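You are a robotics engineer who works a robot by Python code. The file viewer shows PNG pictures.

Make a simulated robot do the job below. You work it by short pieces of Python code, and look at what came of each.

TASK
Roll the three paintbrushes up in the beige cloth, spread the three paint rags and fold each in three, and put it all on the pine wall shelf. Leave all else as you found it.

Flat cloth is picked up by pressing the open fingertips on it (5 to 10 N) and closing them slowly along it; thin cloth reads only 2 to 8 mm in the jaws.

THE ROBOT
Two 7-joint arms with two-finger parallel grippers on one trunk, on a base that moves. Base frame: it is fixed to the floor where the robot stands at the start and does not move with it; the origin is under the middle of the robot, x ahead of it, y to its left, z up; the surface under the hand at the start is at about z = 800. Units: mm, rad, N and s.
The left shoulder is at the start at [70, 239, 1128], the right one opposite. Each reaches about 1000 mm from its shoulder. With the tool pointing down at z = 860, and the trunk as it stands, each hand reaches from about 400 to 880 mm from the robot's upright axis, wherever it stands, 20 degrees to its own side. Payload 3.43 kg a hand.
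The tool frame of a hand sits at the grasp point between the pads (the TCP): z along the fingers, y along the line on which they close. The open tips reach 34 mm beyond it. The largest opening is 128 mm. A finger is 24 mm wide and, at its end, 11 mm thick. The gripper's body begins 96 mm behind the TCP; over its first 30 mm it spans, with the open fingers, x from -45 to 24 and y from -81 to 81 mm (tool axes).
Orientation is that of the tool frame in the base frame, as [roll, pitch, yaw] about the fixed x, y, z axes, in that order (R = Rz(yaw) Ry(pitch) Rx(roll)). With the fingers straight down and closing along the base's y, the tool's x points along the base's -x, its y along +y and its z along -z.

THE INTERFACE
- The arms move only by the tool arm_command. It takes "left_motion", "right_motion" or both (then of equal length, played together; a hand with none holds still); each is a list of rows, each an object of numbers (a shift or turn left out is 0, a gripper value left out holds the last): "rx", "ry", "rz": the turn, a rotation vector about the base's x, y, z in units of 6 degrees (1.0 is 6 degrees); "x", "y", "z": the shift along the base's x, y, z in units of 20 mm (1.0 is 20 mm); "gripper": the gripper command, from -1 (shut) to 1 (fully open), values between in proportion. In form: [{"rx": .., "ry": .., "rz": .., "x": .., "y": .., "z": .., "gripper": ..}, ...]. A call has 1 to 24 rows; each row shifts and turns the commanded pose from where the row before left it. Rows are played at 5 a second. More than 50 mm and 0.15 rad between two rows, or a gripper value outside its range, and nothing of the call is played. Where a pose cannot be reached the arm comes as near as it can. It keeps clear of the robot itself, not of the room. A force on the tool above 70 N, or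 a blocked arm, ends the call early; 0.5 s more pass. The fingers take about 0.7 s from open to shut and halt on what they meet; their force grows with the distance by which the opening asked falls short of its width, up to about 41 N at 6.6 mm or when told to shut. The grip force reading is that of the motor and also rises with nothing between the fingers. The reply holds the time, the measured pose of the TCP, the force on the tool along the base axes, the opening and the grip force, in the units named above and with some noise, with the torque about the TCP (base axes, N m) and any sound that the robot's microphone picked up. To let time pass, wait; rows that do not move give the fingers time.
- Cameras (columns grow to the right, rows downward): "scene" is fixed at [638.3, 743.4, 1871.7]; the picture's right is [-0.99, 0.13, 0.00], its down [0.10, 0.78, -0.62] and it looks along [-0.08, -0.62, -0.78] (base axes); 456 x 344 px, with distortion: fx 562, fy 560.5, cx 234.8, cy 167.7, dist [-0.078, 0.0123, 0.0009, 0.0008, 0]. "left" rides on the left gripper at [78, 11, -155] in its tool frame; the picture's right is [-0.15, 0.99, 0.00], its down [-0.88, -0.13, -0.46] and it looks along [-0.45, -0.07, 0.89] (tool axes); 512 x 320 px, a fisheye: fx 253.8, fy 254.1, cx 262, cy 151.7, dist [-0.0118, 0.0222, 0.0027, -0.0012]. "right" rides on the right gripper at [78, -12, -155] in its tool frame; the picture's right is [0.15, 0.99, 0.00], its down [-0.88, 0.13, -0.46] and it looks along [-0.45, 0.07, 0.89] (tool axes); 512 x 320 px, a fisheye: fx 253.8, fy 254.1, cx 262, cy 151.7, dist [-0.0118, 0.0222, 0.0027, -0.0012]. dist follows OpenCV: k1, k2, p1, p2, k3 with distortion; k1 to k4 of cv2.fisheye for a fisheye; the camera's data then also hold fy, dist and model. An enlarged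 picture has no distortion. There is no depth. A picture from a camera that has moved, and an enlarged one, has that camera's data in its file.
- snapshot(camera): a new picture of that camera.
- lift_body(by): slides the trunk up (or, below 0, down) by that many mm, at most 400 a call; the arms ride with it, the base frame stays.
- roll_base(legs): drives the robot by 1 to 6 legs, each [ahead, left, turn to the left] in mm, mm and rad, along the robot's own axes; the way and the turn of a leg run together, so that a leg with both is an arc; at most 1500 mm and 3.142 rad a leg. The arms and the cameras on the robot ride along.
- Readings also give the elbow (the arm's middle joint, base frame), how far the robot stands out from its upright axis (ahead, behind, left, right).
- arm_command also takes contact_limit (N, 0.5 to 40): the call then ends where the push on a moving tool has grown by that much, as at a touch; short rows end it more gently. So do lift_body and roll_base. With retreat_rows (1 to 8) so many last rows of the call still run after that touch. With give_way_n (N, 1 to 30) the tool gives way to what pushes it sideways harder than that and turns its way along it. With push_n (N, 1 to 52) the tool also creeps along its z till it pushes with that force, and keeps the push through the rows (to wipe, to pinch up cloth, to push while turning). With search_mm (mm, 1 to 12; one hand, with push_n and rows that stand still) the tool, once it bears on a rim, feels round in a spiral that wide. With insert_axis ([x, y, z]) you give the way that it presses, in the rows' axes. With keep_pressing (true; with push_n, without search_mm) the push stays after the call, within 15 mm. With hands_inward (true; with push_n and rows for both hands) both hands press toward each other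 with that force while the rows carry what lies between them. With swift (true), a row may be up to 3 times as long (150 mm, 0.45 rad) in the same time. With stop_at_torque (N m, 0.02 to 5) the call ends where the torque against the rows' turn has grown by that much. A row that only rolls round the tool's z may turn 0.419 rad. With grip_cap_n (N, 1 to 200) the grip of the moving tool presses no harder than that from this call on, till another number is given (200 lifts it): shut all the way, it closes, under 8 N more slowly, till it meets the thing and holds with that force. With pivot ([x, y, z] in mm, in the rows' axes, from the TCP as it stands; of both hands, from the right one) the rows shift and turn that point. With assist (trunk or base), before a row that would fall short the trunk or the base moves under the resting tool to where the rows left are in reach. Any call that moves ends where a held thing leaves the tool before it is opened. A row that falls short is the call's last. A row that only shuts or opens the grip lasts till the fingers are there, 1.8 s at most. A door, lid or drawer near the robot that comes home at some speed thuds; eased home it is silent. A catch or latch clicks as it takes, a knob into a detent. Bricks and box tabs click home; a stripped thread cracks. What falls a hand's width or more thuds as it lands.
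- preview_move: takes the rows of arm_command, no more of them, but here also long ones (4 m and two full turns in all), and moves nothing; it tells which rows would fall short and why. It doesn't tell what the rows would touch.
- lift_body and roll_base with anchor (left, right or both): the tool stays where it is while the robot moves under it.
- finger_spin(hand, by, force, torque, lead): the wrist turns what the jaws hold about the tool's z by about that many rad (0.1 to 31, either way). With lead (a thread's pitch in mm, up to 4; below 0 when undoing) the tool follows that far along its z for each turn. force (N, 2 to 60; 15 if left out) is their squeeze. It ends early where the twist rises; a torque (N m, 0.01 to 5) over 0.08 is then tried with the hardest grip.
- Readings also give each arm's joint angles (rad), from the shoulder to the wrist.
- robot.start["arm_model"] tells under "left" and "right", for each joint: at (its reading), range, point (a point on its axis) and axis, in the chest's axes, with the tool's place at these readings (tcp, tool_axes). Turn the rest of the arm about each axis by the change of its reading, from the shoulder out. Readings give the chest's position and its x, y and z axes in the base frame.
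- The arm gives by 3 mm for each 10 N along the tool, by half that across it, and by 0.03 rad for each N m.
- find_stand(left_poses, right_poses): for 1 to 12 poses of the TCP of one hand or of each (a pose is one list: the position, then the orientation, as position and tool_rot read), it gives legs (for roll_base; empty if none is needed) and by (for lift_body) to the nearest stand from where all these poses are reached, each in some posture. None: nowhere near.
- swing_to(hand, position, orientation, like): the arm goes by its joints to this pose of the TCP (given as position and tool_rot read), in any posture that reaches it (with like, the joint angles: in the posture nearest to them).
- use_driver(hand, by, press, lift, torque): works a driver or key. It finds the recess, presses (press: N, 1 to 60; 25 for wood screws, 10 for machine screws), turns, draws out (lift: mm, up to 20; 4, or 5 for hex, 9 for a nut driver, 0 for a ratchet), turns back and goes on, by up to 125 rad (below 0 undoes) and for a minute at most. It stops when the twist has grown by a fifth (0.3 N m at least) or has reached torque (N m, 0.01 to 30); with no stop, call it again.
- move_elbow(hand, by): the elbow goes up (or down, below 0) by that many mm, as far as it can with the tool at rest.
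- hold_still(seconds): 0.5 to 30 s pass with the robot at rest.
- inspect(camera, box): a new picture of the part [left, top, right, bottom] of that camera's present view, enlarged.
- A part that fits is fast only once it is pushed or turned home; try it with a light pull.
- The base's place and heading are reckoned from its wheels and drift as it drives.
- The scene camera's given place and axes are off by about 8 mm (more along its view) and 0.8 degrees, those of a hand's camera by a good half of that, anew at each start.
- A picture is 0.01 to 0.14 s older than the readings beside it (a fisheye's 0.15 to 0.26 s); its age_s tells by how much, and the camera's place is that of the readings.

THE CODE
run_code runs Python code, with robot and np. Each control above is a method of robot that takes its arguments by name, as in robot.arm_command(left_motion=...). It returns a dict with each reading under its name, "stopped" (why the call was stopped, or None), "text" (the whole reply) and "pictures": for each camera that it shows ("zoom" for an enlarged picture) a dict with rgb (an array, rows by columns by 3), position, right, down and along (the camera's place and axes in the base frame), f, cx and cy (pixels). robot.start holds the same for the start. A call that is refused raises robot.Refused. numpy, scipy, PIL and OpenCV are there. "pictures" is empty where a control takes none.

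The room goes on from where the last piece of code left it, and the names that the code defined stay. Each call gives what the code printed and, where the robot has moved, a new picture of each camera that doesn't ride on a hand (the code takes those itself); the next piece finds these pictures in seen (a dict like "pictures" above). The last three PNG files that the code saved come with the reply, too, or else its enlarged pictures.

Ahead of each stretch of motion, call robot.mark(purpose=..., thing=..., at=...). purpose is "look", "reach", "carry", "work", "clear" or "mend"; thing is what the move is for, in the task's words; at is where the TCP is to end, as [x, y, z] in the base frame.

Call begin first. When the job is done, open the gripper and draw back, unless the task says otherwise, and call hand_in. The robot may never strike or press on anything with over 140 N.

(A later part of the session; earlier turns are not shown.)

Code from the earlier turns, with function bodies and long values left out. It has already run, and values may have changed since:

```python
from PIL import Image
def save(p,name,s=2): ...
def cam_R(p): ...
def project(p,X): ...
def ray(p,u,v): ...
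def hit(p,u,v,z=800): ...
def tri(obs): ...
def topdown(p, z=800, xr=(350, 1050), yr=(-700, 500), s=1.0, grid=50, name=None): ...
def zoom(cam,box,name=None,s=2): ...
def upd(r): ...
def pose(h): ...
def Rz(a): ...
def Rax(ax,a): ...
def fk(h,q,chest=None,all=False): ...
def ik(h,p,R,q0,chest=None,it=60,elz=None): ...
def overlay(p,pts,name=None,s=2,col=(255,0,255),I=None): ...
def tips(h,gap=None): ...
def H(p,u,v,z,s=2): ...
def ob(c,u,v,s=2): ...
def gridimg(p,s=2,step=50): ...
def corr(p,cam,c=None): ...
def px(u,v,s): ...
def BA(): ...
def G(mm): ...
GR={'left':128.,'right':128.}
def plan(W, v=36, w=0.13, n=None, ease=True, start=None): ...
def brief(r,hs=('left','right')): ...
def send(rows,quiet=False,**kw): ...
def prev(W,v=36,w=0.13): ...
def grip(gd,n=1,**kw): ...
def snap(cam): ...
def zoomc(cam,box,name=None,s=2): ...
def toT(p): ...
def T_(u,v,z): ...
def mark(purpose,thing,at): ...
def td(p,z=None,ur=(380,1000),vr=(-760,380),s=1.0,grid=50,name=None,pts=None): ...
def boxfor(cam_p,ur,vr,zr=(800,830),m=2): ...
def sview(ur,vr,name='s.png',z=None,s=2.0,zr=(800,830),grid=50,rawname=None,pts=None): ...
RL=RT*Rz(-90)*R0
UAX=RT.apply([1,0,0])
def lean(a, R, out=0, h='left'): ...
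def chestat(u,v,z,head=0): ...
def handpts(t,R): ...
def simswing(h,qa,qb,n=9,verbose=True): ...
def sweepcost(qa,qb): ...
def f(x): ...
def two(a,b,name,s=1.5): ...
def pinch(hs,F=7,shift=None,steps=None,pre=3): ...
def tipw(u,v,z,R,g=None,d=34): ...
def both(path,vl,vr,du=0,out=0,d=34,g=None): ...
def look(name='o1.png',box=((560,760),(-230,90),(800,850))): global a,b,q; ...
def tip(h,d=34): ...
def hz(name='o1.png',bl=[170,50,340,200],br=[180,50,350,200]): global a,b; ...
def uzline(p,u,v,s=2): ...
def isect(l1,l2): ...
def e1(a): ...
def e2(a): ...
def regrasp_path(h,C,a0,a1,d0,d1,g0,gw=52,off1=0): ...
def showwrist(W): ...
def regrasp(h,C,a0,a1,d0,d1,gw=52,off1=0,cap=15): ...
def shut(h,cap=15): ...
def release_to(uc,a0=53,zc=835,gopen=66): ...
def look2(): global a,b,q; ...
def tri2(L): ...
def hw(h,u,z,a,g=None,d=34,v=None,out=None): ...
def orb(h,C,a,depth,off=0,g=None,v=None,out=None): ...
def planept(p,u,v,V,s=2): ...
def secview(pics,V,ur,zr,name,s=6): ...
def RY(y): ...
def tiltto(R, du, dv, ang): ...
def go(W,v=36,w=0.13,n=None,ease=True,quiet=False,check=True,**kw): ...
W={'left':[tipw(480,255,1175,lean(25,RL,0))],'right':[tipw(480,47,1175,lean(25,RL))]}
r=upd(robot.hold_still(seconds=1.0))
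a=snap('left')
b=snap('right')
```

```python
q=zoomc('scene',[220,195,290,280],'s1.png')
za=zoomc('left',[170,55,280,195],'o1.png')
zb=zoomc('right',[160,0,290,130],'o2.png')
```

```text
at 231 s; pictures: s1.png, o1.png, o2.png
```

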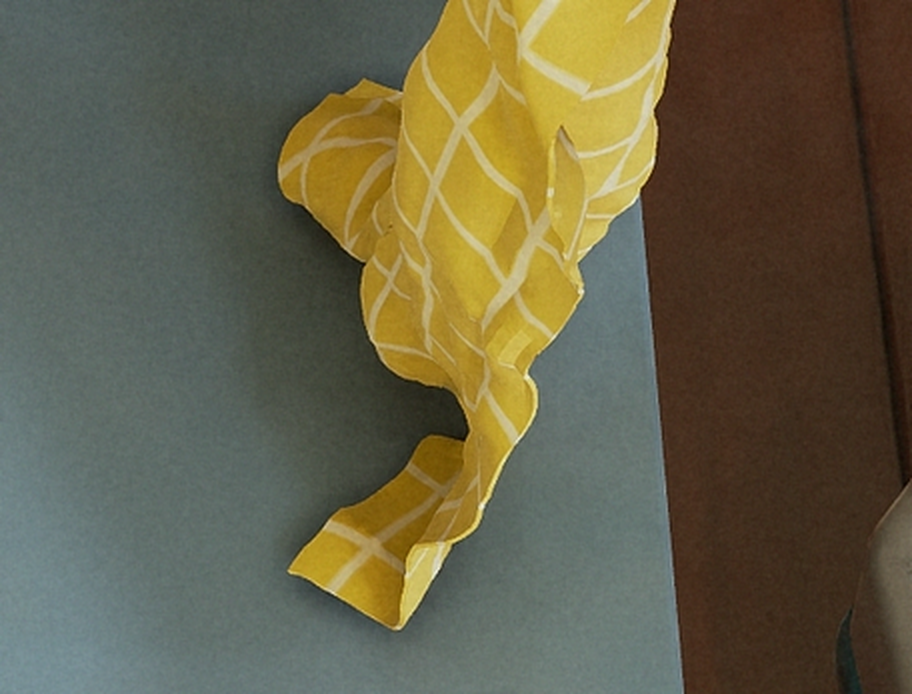

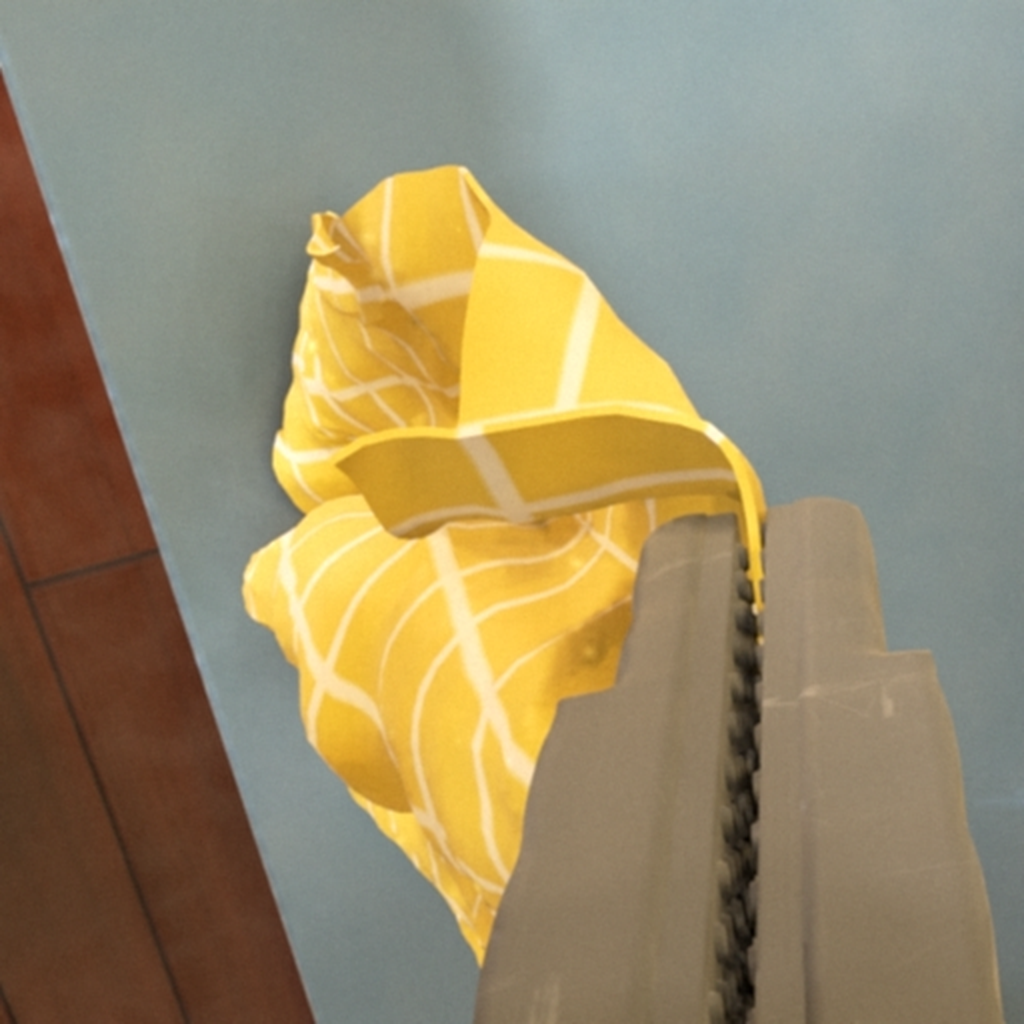

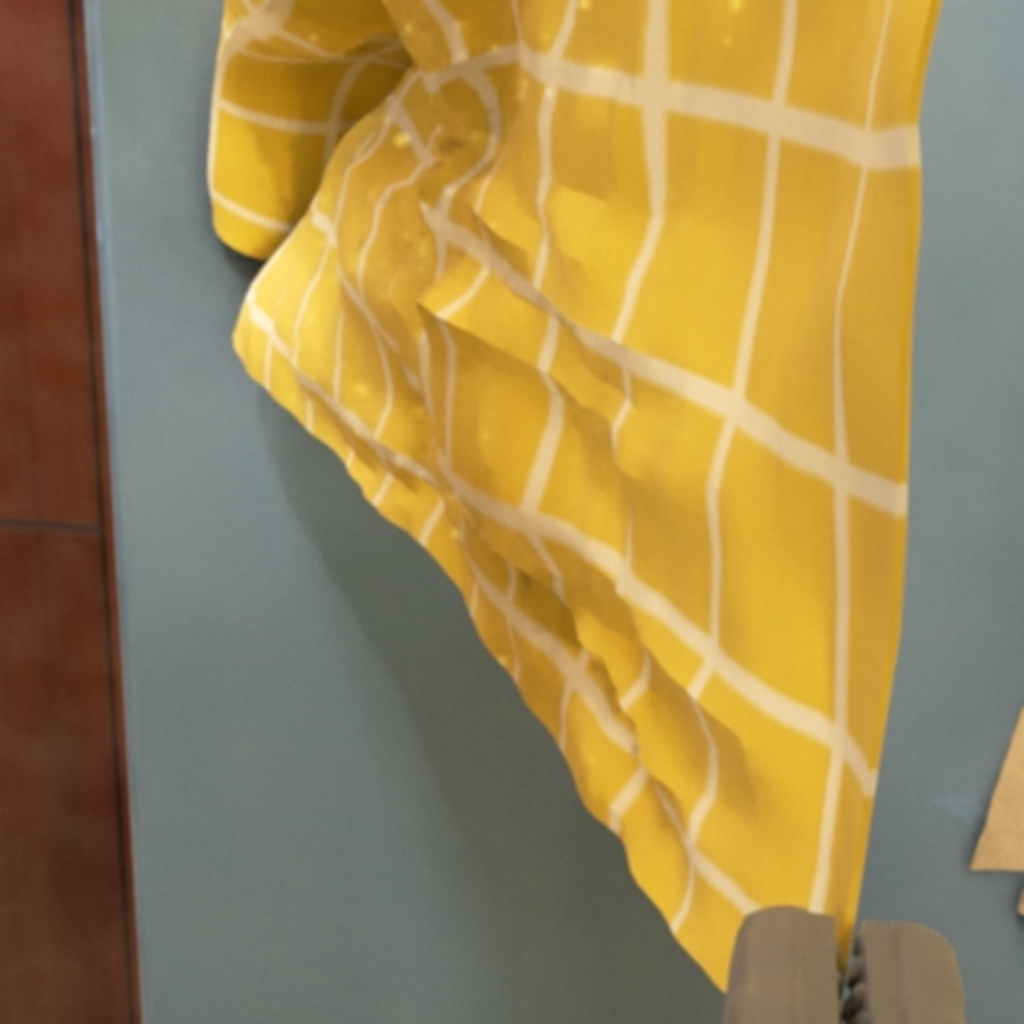

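```python
def pairw(c,z,ang,half,leanL=0,leanR=0,yawL=None,yawR=None,tl=(0,0,0),tr=(0,0,0)):
    # ang: direction from right hand to left hand, 0 = +v, -90 = +u
    d=np.array([-np.sin(np.radians(ang)),np.cos(np.radians(ang))]); pl=np.array(c)+half*d; pr=np.array(c)-half*d
    RLh=lean(leanL,RY(-90+ang if yawL is None else yawL)); RRh=lean(leanR,RY(-90+ang if yawR is None else yawR))
    if tl[2]: RLh=tiltto(RLh,*tl)
    if tr[2]: RRh=tiltto(RRh,*tr)
    return tipw(pl[0],pl[1],z,RLh),tipw(pr[0],pr[1],z,RRh)
def PW(L): return {'left':[x[0] for x in L],'right':[x[1] for x in L]}
W=PW([pairw((510,185),1205,-25,103.5,25,22),pairw((545,240),1220,-60,103.5,25,18,tr=(0,-1,8)),pairw((564,275),1220,-90,103.5,25,15,tr=(0,-1,15))])
try:
    r=go(W,v=30)
    a=snap('left'); b=snap('right'); two(a,b,'o1.png',2)
    q=zoomc('scene',[130,150,330,320],'s1.png')
except RuntimeError as e: print(e)
```

```text
t 234.3 stopped: None
  left uvz [ 653.5  275.2 1250.8] zaxisT [ 0.42 -0.   -0.91] F [-1.7, -0.6, -0.7] gap 1.8 25.0 q [1.87, 0.64, -1.3, 1.66, 1.5, -1.73, -2.24] elb [ 359.  513. 1324.]
  right uvz [ 451.7  266.2 1251.9] zaxisT [ 0.26  0.25 -0.93] F [-0.4, -0.3, 0.8] gap 1.8 24.3 q [2.45, -0.09, -1.82, 1.59, -0.96, 1.08, 1.7] elb [ 363. -129. 1530.]
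   left joints allow a turn about the tool's z of: [0.698, -5.236] | right joints allow a turn about the tool's z of: [1.745, -4.887]
at 235 s; pictures: scene, o1.png, s1.png
```

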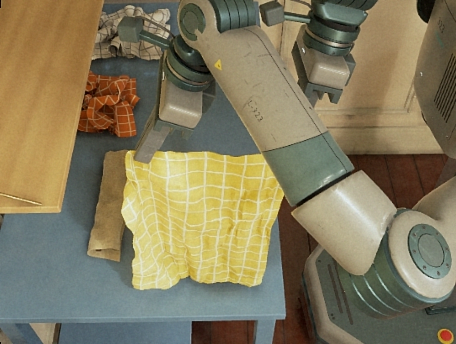

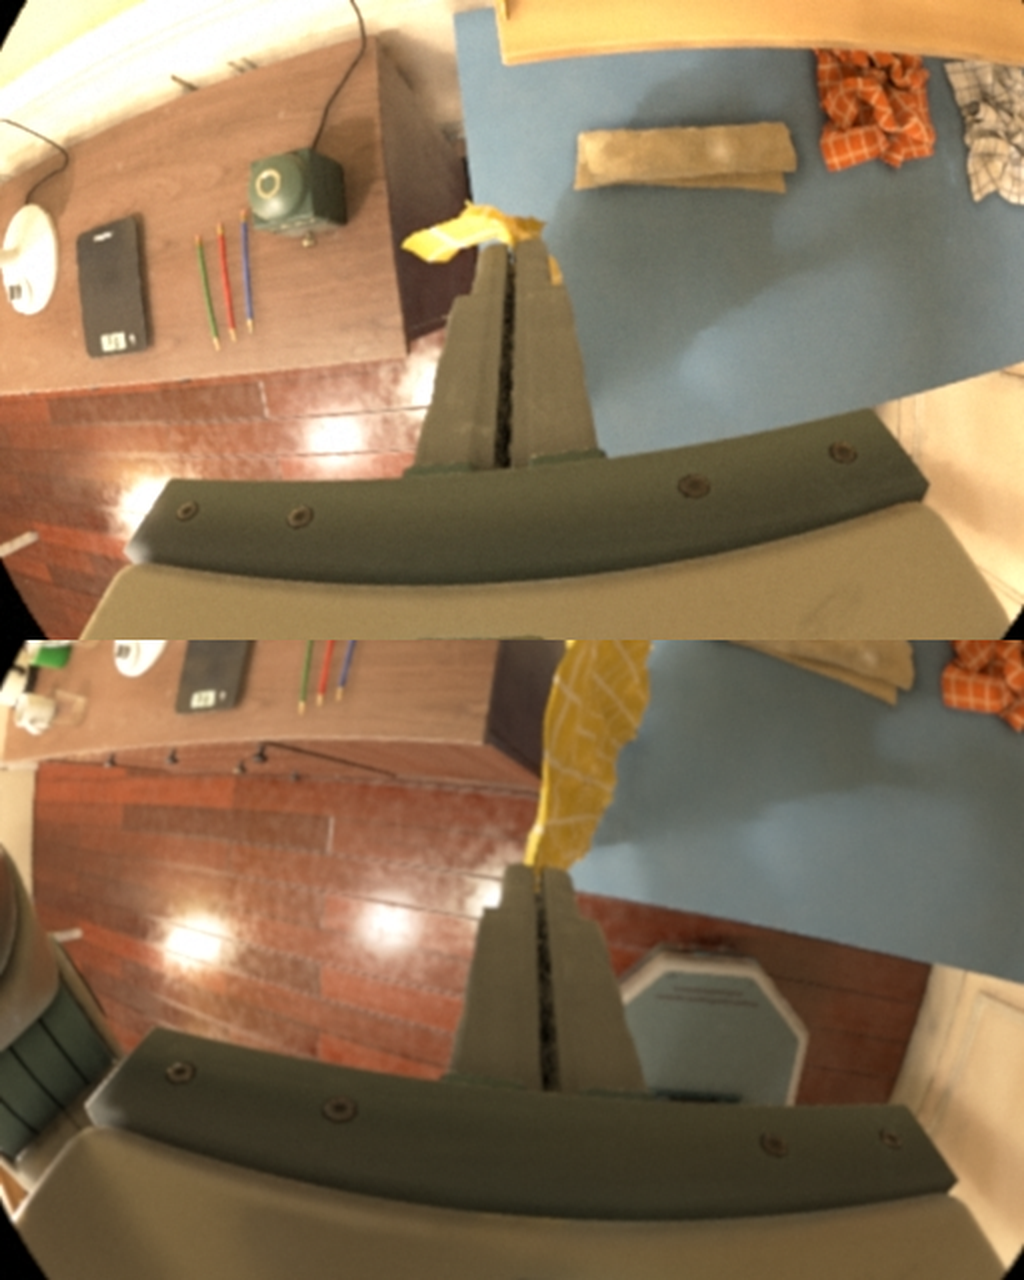

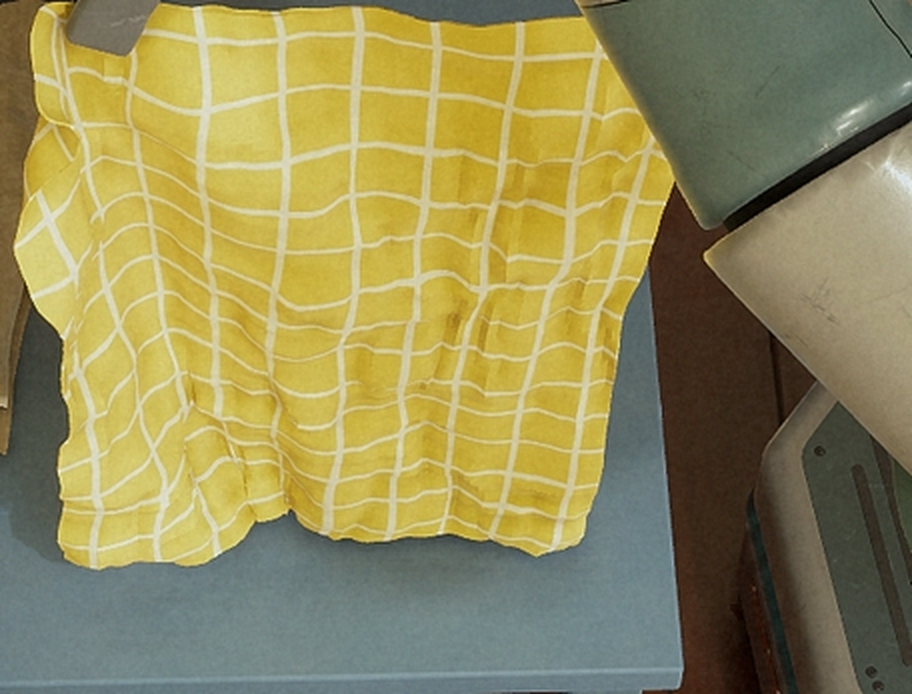

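```python
W=PW([pairw((564,235),1195,-90,103.5,23,14,tr=(0,-1,15)),pairw((564,60),1010,-90,103.5,18,6,tr=(0,-1,15)),pairw((564,-90),850,-90,103.5,14,0,tr=(0,-1,15),tl=(0,1,5)),pairw((564,-140),812,-90,103.5,12,0,tr=(0,-1,15),tl=(0,1,8))])
try:
    r=go(W,v=32)
    a=snap('left'); b=snap('right'); two(a,b,'o1.png',2)
    q=sview((410,800),(-200,350),'s1.png',s=1.8)
except RuntimeError as e: print(e)
```

```text
t 241.4 stopped: None
  left uvz [ 660.2 -136.   844.8] zaxisT [ 0.21 -0.14 -0.97] F [-0.8, -0.2, -0.1] gap 1.8 24.9 q [1.33, -0.14, -1.57, 1.17, 1.18, -1.3, -1.9] elb [ 457.  201. 1106.]
  right uvz [ 460.6 -149.2  844.9] zaxisT [ 0.    0.25 -0.97] F [0.0, -0.2, 1.9] gap 1.8 25.2 q [1.69, 0.89, -2.17, 2.3, -1.87, 0.89, 1.57] elb [ 422. -510. 1223.]
   left joints allow a turn about the tool's z of: [1.047, -4.887] | right joints allow a turn about the tool's z of: [1.396, -4.712]
at 241 s; pictures: scene, o1.png, s1.png
```

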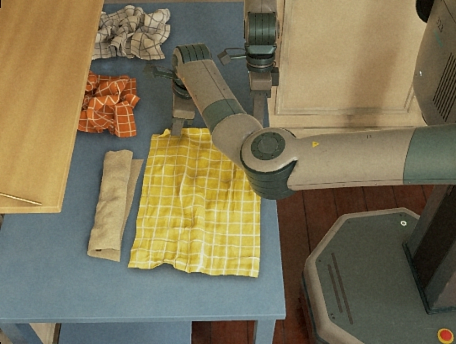

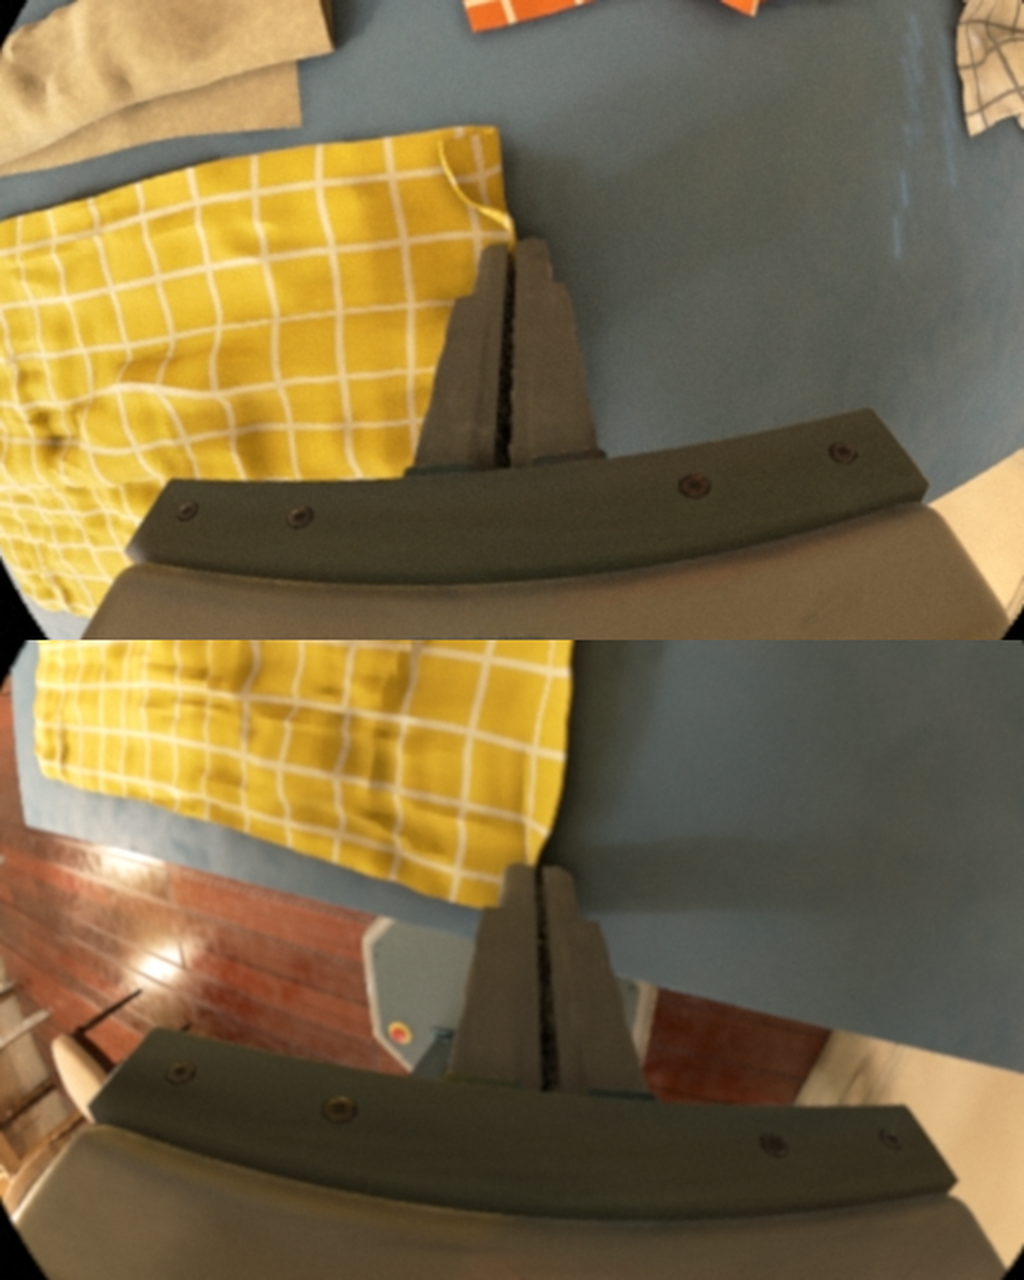

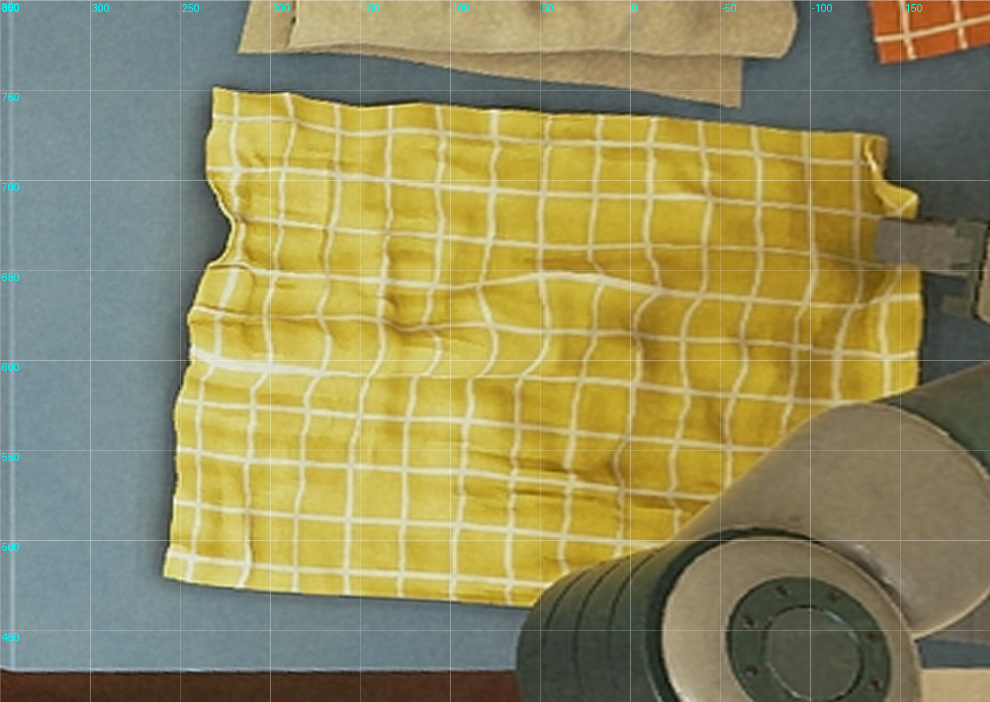

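```python
RF=RY(-180)   # camera away from the robot, closing along v
tl=tip('left'); tr=tip('right'); Rl=pose('left')[1]; Rr=pose('right')[1]
GR['left']=GR['right']=18
RLf=lean(13,RF); RRf=tiltto(RF,0,-1,0.01)
W={'left':[tipw(tl[0],tl[1]-14,tl[2]+4,Rl,26),tipw(tl[0]+5,tl[1]-14,860,Rl,50),tipw(700,20,875,RLf,110),tipw(712,125,822,RLf,128)],
   'right':[tipw(tr[0],tr[1]-14,tr[2]+4,Rr,26),tipw(tr[0]+5,tr[1]-14,860,Rr,50),tipw(495,25,875,RRf,110),tipw(515,135,822,RRf,128)]}
rows,_=plan(W,v=32)
for h in rows: rows[h]=[dict(gripper=G(18))]+rows[h]
prev(W)
r=send(rows,grip_cap_n=200)
a=snap('left'); b=snap('right'); two(a,b,'o1.png',2)
q=sview((410,800),(-200,350),'s1.png',s=1.8)
```

```text
every row is in reach
t 246.1 stopped: None
  left uvz [704.5 125.2 854.9] zaxisT [ 0.22 -0.   -0.97] F [-0.7, -0.4, -0.3] gap 125.8 0.1 q [1.38, 0.3, -1.59, 1.41, 1.21, -1.34, -2.1] elb [ 440.  389. 1130.]
  right uvz [515.1 135.5 856. ] zaxisT [-0.  0. -1.] F [1.1, 0.0, 1.0] gap 125.8 0.0 q [1.67, 0.05, -2.01, 1.68, -1.52, 1.12, 1.72] elb [ 522. -172. 1238.]
   left joints allow a turn about the tool's z of: [0.873, -2.443] | right joints allow a turn about the tool's z of: [1.222, -4.712]
at 246 s; pictures: scene, o1.png, s1.png
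```

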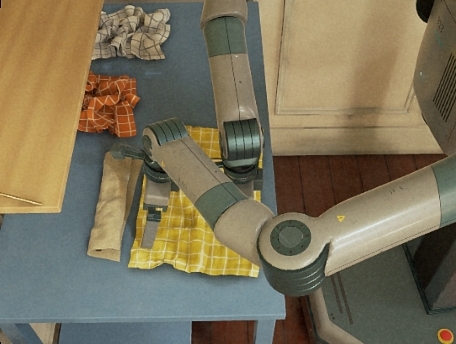

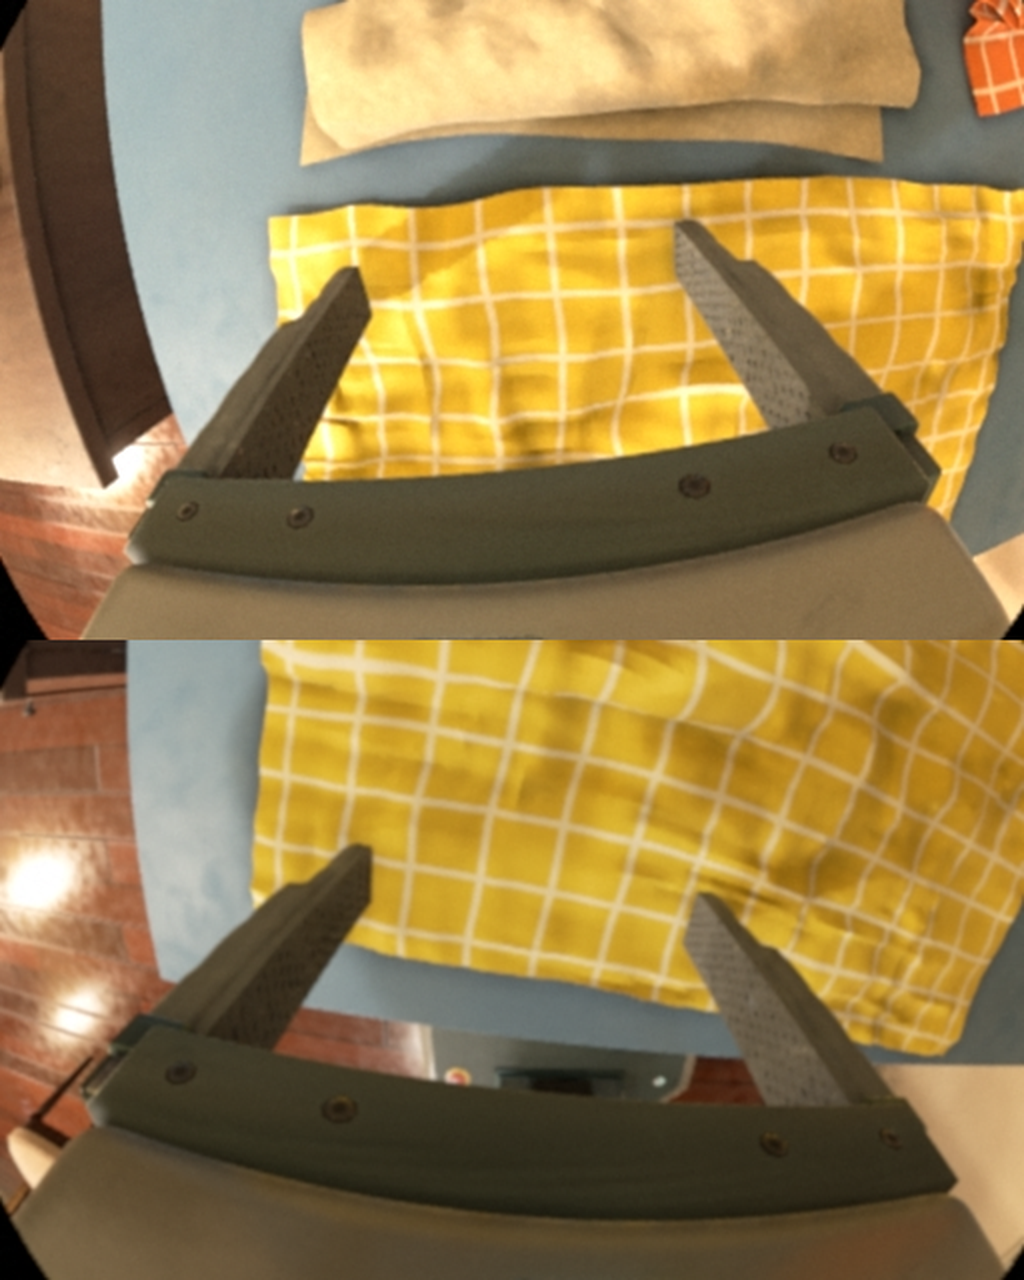

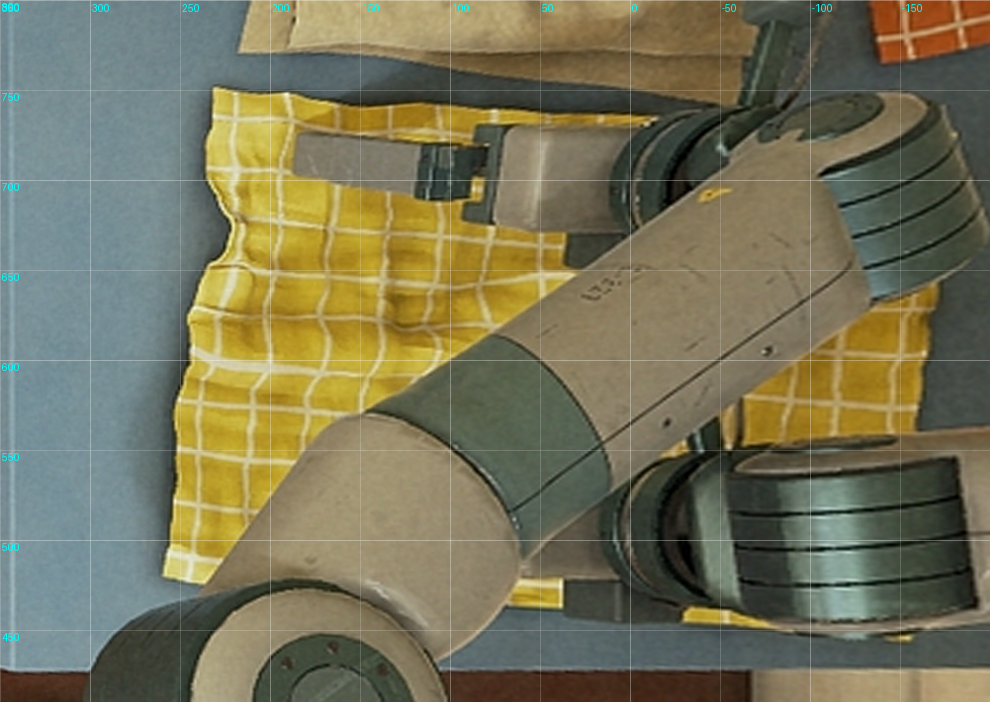

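```python
r=go({'left':[tipw(712,125,805.5,RLf)],'right':[tipw(515,135,802.5,RRf)]},v=10,quiet=True)
d=-UAX*5.5/20; still=dict(gripper=1.0)
rows={'left':[still]*3+[dict(x=float(-d[0]*0.15),y=float(-d[1]*0.15))]*4,'right':[still]*3+[dict(x=float(d[0]),y=float(d[1]))]*4}
r=send(rows,push_n=3); print(tip('left'),tip('right'))
a=snap('left'); b=snap('right'); two(a,b,'o1.png',2)
q=sview((410,800),(-200,350),'s1.png',s=1.8)
```

```text
t 249.2 stopped: None
  left uvz [707.3 124.7 837.3] zaxisT [ 0.22  0.   -0.98] F [-2.2, 0.7, 3.1] gap 125.8 0.1 q [1.36, 0.29, -1.6, 1.38, 1.19, -1.32, -2.12] elb [ 440.  384. 1119.]
  right uvz [493.4 135.  834.9] zaxisT [ 0. -0. -1.] F [2.1, -0.4, 3.2] gap 125.8 0.1 q [1.64, 0.03, -2.04, 1.72, -1.57, 1.11, 1.79] elb [ 521. -167. 1225.]
   left joints allow a turn about the tool's z of: [0.873, -3.491] | right joints allow a turn about the tool's z of: [1.222, -4.712]
[714.78 124.76 804.14] [493.43 134.92 800.9 ]
at 249 s; pictures: scene, o1.png, s1.png
```

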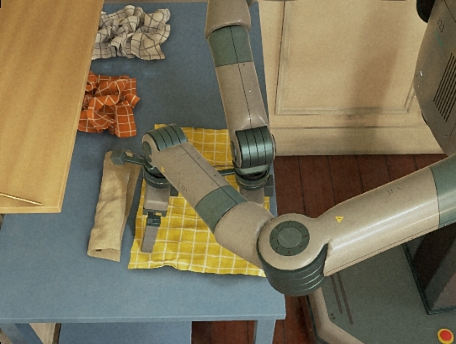

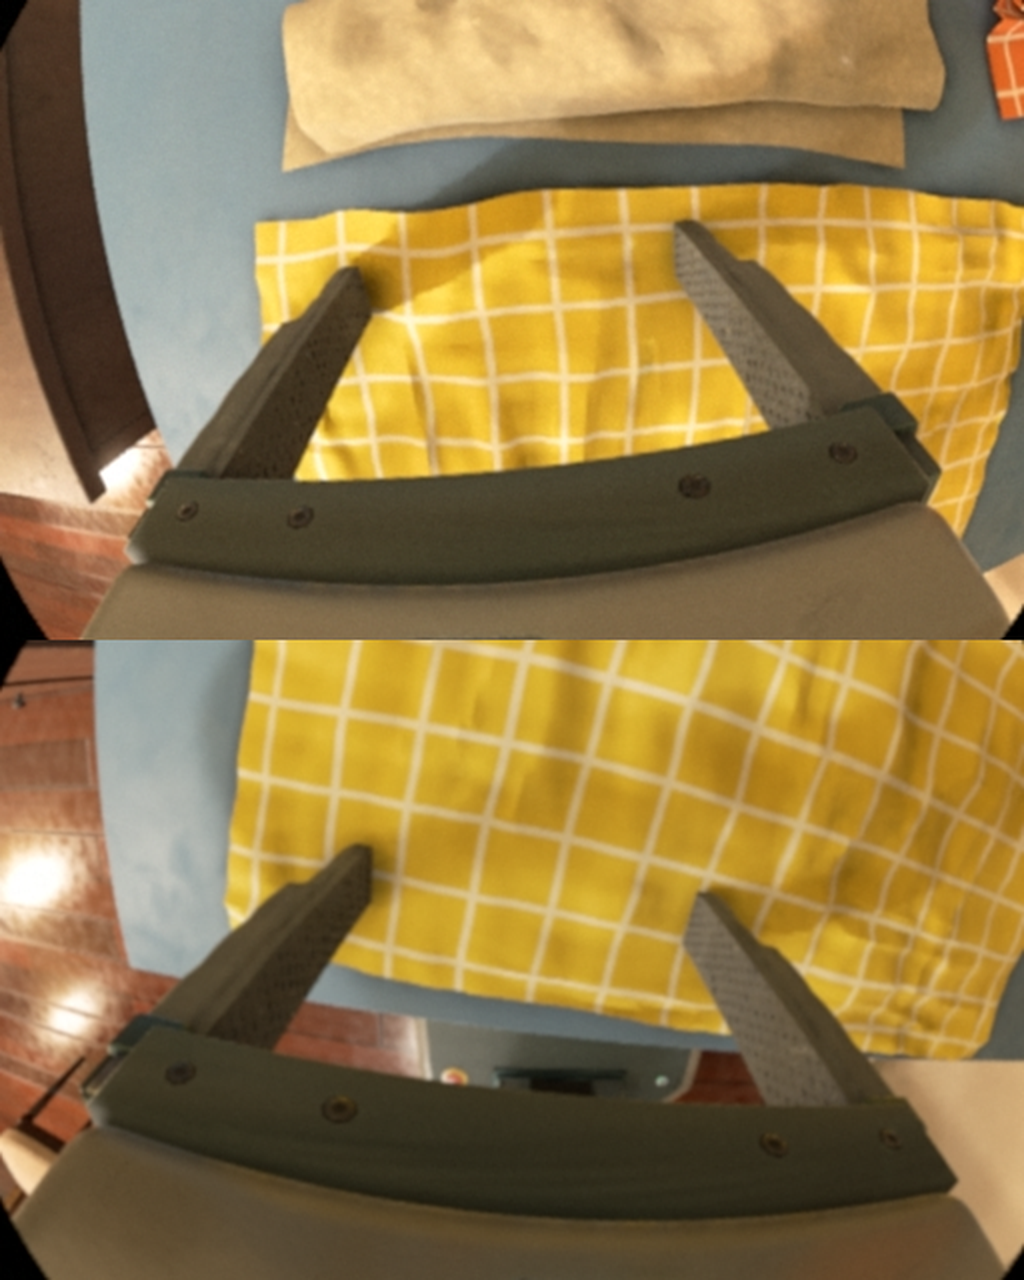

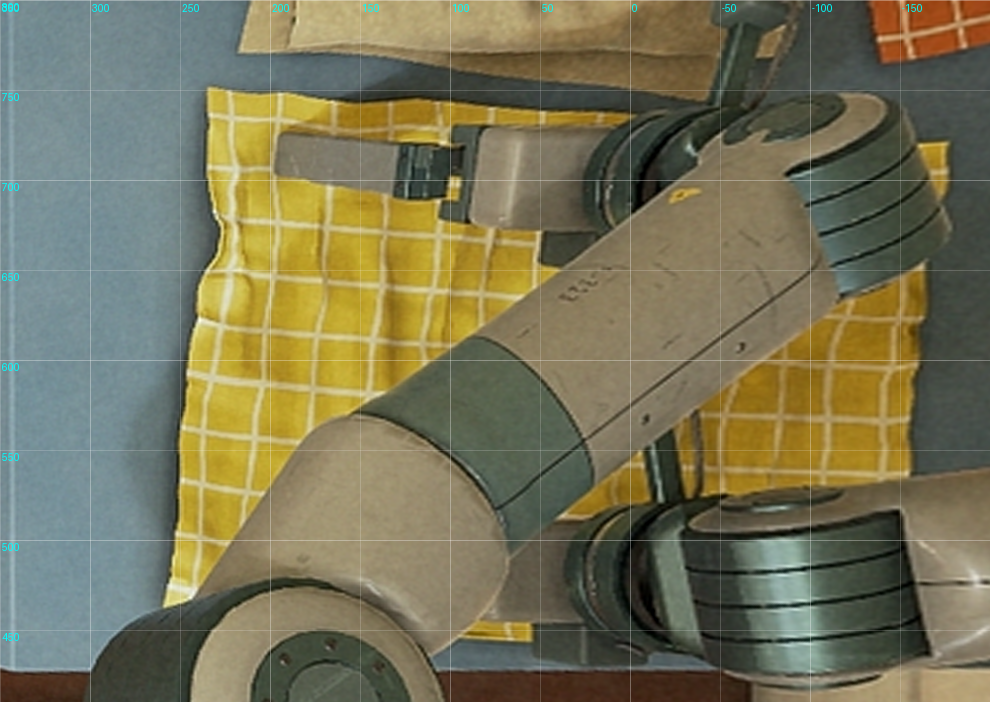

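```python
RLf=lean(5,RY(-185)); RRf=RY(-185)
mark('reach','yellow rag',T_(735,222,836))
W={'left':[tipw(716,128,830,lean(12,RF),115),tipw(733,215,835,RLf,30)],'right':[tipw(492,138,828,RF,115),tipw(474,240,835,RRf,30)]}
r=go(W,v=26)
def handtd(cL,cR,z=802,half=55,s=5,name='o2.png'):
    global a,b
    out=[]
    for h,c in (('left',cL),('right',cR)):
        p=snap(h); uv=project(p,np.array([T_(c[0]+i*half,c[1]+j*half,z) for i in(-1,1) for j in(-1,1)]))
        box=[max(0,uv[:,0].min()),max(0,uv[:,1].min()),min(512,uv[:,0].max()),min(320,uv[:,1].max())]
        p=zoomc(h,box); out.append(np.array(td(p,z,(c[0]-half,c[0]+half),(c[1]-half,c[1]+half),s,10)))
        if h=='left': a=p
        else: b=p
    Image.fromarray(np.hstack(out)).save(name)
handtd((735,225),(475,245))
q=sview((410,800),(-200,350),'s1.png',s=1.8)
```

```text
t 251.0 stopped: None
  left uvz [730.1 215.1 867.9] zaxisT [ 0.1 -0.  -1. ] F [-0.3, -0.3, -0.3] gap 29.9 0.0 q [1.4, 0.37, -1.54, 1.21, 1.36, -1.41, -2.48] elb [ 432.  414. 1140.]
  right uvz [473.  239.7 868.1] zaxisT [-0.01 -0.01 -1.  ] F [0.6, 0.1, 0.1] gap 29.6 0.0 q [1.65, -0.18, -1.94, 1.5, -1.46, 1.2, 1.85] elb [ 497.  -76. 1228.]
   left joints allow a turn about the tool's z of: [0.524, -5.585] | right joints allow a turn about the tool's z of: [1.222, -4.712]
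at 251 s; pictures: scene, o2.png, s1.png
```

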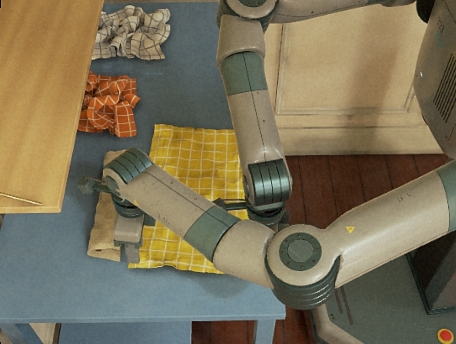

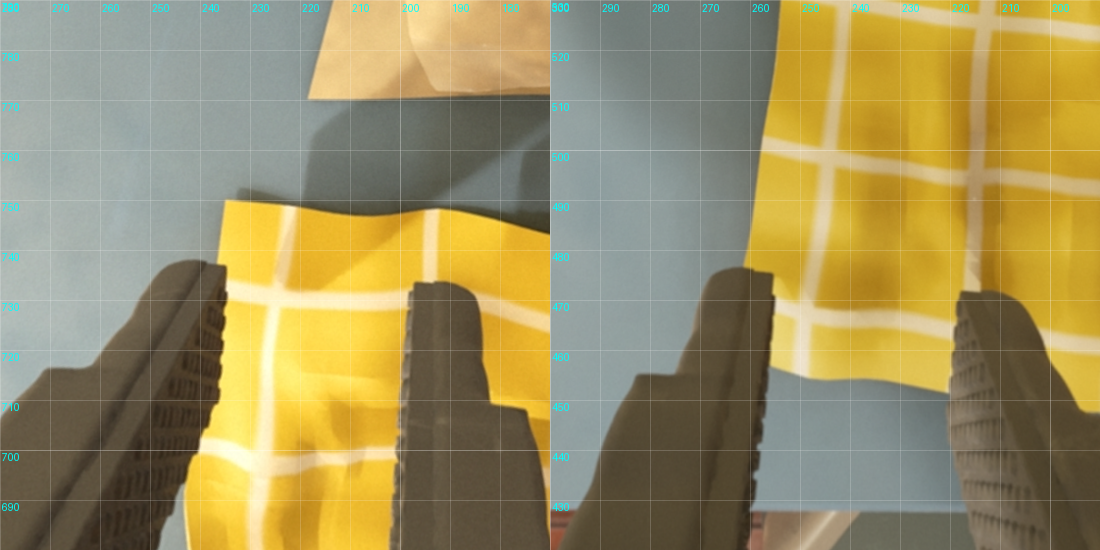

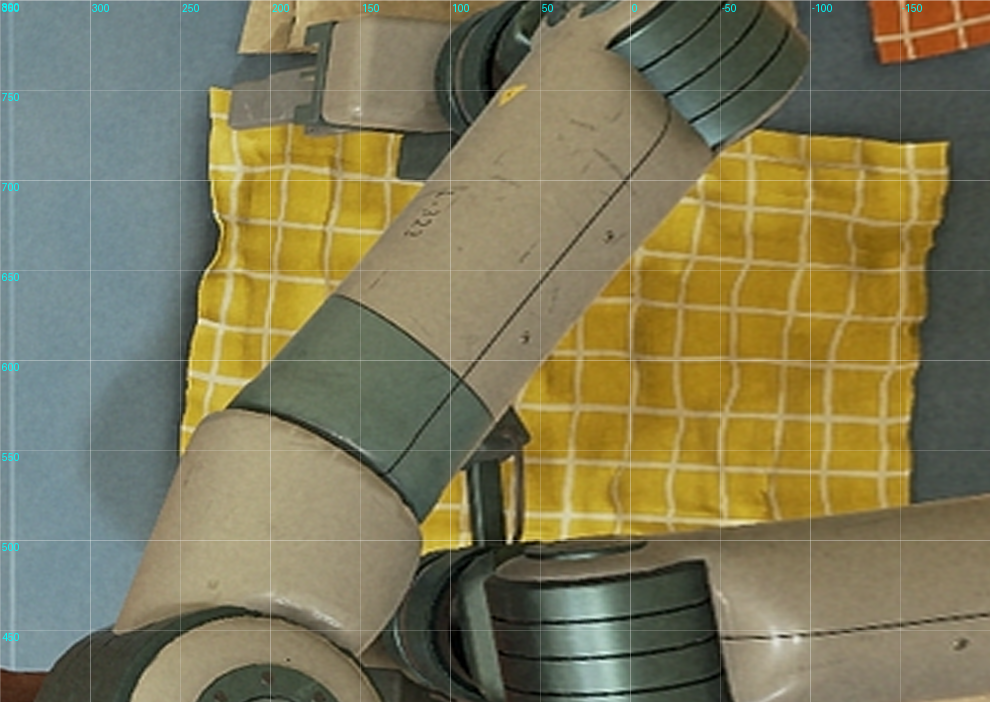

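```python
r=go({'left':[tipw(735,223.5,803.2,RLf,30)],'right':[tipw(471,248.5,802,RRf,30)]},v=12,quiet=True)
def pinch(hs,F=6,shift=None,pre=2,cap=25):
    rows={}
    g0=max(GR[h] for h in hs); n=max(2,int(np.ceil((g0-13)/8)))
    for h in hs:
        gs=list(np.linspace(GR[h],13,n+1)[1:])+[0,0,0]
        L=[dict(gripper=G(GR[h])) for i in range(pre)]; last=GR[h]
        for g in gs:
            d=dict(gripper=G(g))
            if shift is not None:
                s_=np.array(shift[h])*(last-g)/2/20; d.update(x=float(s_[0]),y=float(s_[1]),z=float(s_[2]))
            last=g; L.append(d)
        rows[h]=L
    return send(rows,push_n=F,grip_cap_n=cap)
r=pinch(['left','right'])
hz(bl=[190,70,320,190],br=[205,70,335,190])
```

```text
t 261.5 stopped: None
  left uvz [733.7 223.6 836.4] zaxisT [ 0.08 -0.   -1.  ] F [-1.6, -0.3, 6.5] gap 2.3 25.2 q [1.36, 0.35, -1.54, 1.14, 1.35, -1.38, -2.54] elb [ 431.  407. 1122.]
  right uvz [471.1 249.1 835.1] zaxisT [ 0.    0.01 -1.  ] F [1.1, -0.3, 5.8] gap 0.0 1.0 q [1.59, -0.21, -1.98, 1.45, -1.51, 1.16, 1.85] elb [ 493.  -64. 1204.]
   left joints allow a turn about the tool's z of: [0.349, -5.585] | right joints allow a turn about the tool's z of: [1.222, -4.712]
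at 262 s; pictures: scene, o1.png
```

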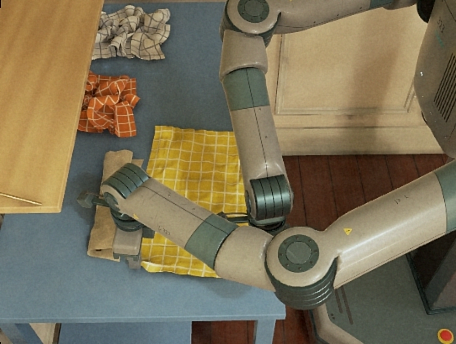

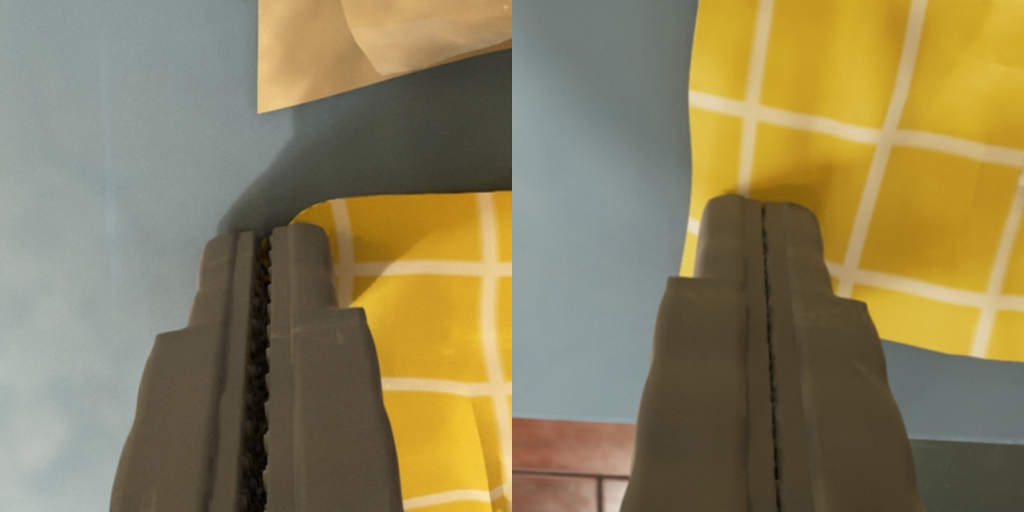

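```python
e_=toT(H(b,690-512,230,802,1)); e2_=toT(H(b,1000-512,360,802,1)); print(e_,e2_)
mark('mend','yellow rag',T_(471,e_[1]-21,835))
r=go({'right':[tipw(471,248,807,RRf,10),tipw(472,e_[1]-21,806,RRf,28)]},n=3,quiet=True,grip_cap_n=200)
r=go({'right':[tipw(472,e_[1]-21,802,RRf,28)]},n=1,quiet=True)
zb=zoomc('right',[205,70,335,190],'o2.png',1)
r=pinch(['right']); brief(r,['left'])
hz(bl=[190,70,320,190],br=[205,70,335,190])
```

```text
[476.16 262.55 802.  ] [449.62 193.51 802.  ]
t 266.1 stopped: None
  right uvz [471.5 241.5 835.3] zaxisT [-0. -0. -1.] F [-0.2, -0.4, 5.9] gap 2.6 24.6 q [1.59, -0.2, -1.98, 1.47, -1.51, 1.16, 1.85] elb [ 495.  -71. 1205.]
   right joints allow a turn about the tool's z of: [1.222, -4.712]
t 266.1 stopped: None
  left uvz [733.7 223.6 836.4] zaxisT [ 0.08 -0.   -1.  ] F [-1.5, 0.0, 6.4] gap 2.3 25.5 q [1.36, 0.35, -1.54, 1.14, 1.35, -1.38, -2.54] elb [ 431.  407. 1122.]
   right joints allow a turn about the tool's z of: [1.222, -4.712]
at 266 s; pictures: scene, o2.png, o1.png
```

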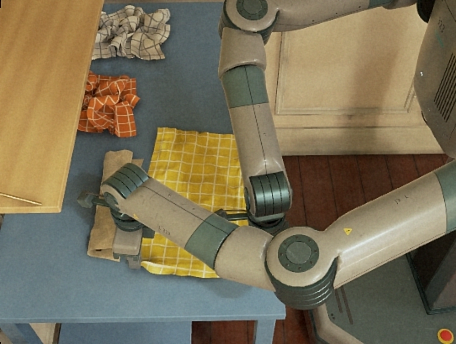

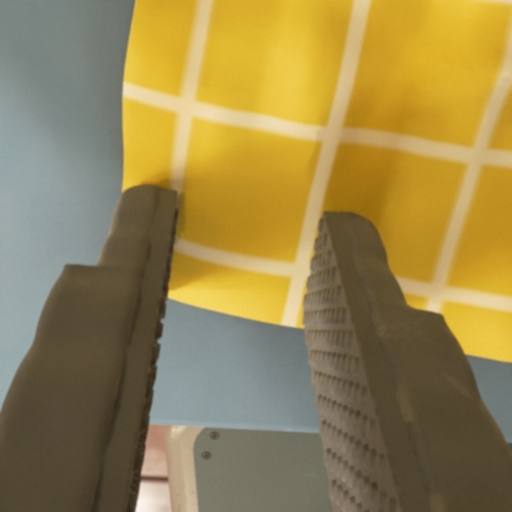

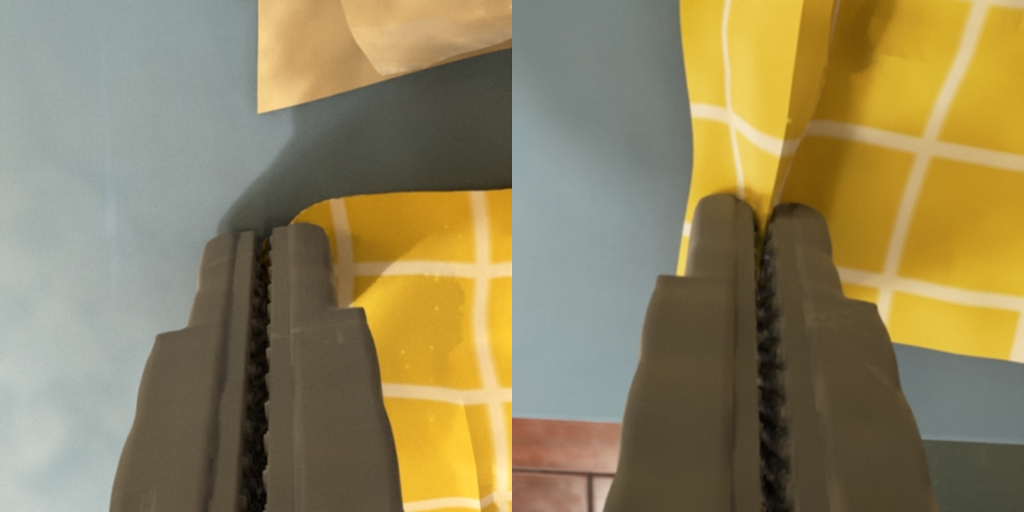

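```python
q=sview((410,800),(-220,330),'s1.png',s=1.8)
```

```text
at 266 s; pictures: s1.png
```

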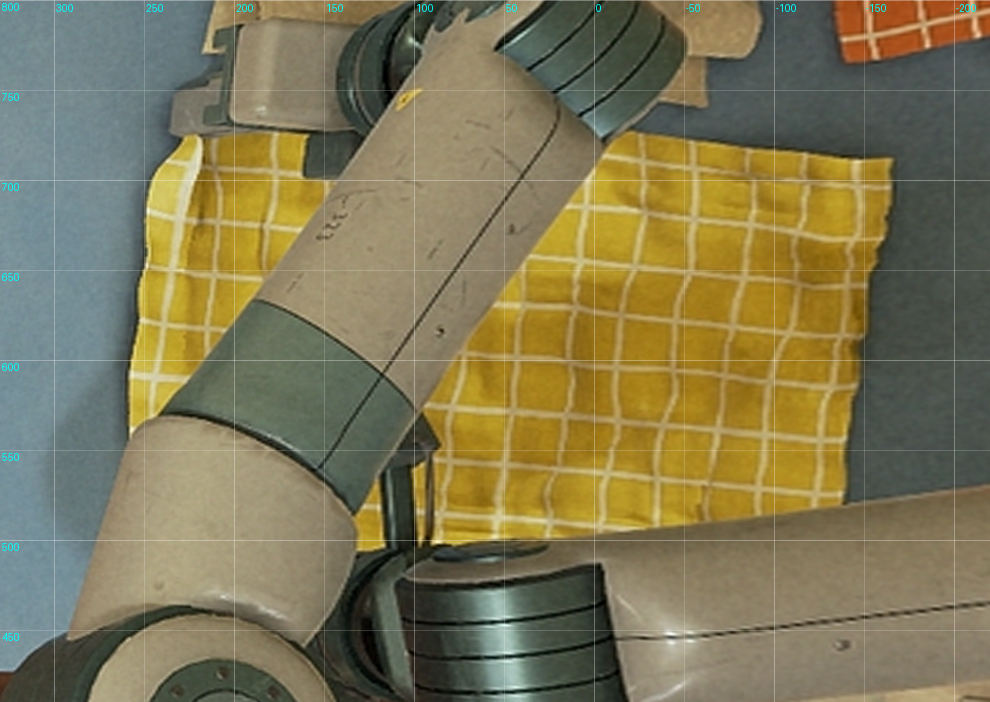

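```python
dax=np.array([0.092,0.996])
def foldW(oL,oR,dax,ptsL,ptsR,RbL,RbR,sgn,leanL=(8,12,12,10,8),tilts=(4,12,22,30,35),leanR=None):
    W={'left':[],'right':[]}
    for i,((r1,z1_),(r2,z2_)) in enumerate(zip(ptsL,ptsR)):
        pl=np.array(oL)+r1*dax; pr=np.array(oR)+r2*dax
        RL_=tiltto(lean(leanL[i],RbL),*(sgn*dax),tilts[i]); RR_=tiltto(lean(leanR[i] if leanR else 0,RbR),*(sgn*dax),tilts[i])
        W['left'].append(tipw(pl[0],pl[1],z1_,RL_)); W['right'].append(tipw(pr[0],pr[1],z2_,RR_))
    return W
W=foldW((697,-164),(435.5,-127),dax,[(368,848),(300,890),(238,868),(195,832),(178,813)],[(357,843),(300,881),(243,862),(205,830),(190,812)],RY(-185),RY(-185),-1)
mark('work','yellow rag',W['left'][-1][0])
r=go(W,v=24)
a=snap('left'); b=snap('right'); two(a,b,'o1.png',2)
q=sview((410,800),(-220,330),'s1.png',s=1.8)
```

```text
t 270.4 stopped: None
  left uvz [706.4  -6.8 837.5] zaxisT [ 0.2   0.56 -0.8 ] F [-1.0, -0.2, 4.1] gap 2.1 25.9 q [1.36, -0.37, -1.84, 0.66, 1.08, -1.68, -2.28] elb [ 439.  105. 1119.]
  right uvz [451.3  42.9 838.5] zaxisT [ 0.05  0.57 -0.82] F [-0.8, -0.8, 1.4] gap 2.6 25.2 q [1.45, 0.6, -1.99, 2.23, -2.27, 0.71, 2.09] elb [ 485. -404. 1150.]
   left joints allow a turn about the tool's z of: [0.698, -5.411] | right joints allow a turn about the tool's z of: [2.094, -5.934]
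at 270 s; pictures: scene, o1.png, s1.png
```

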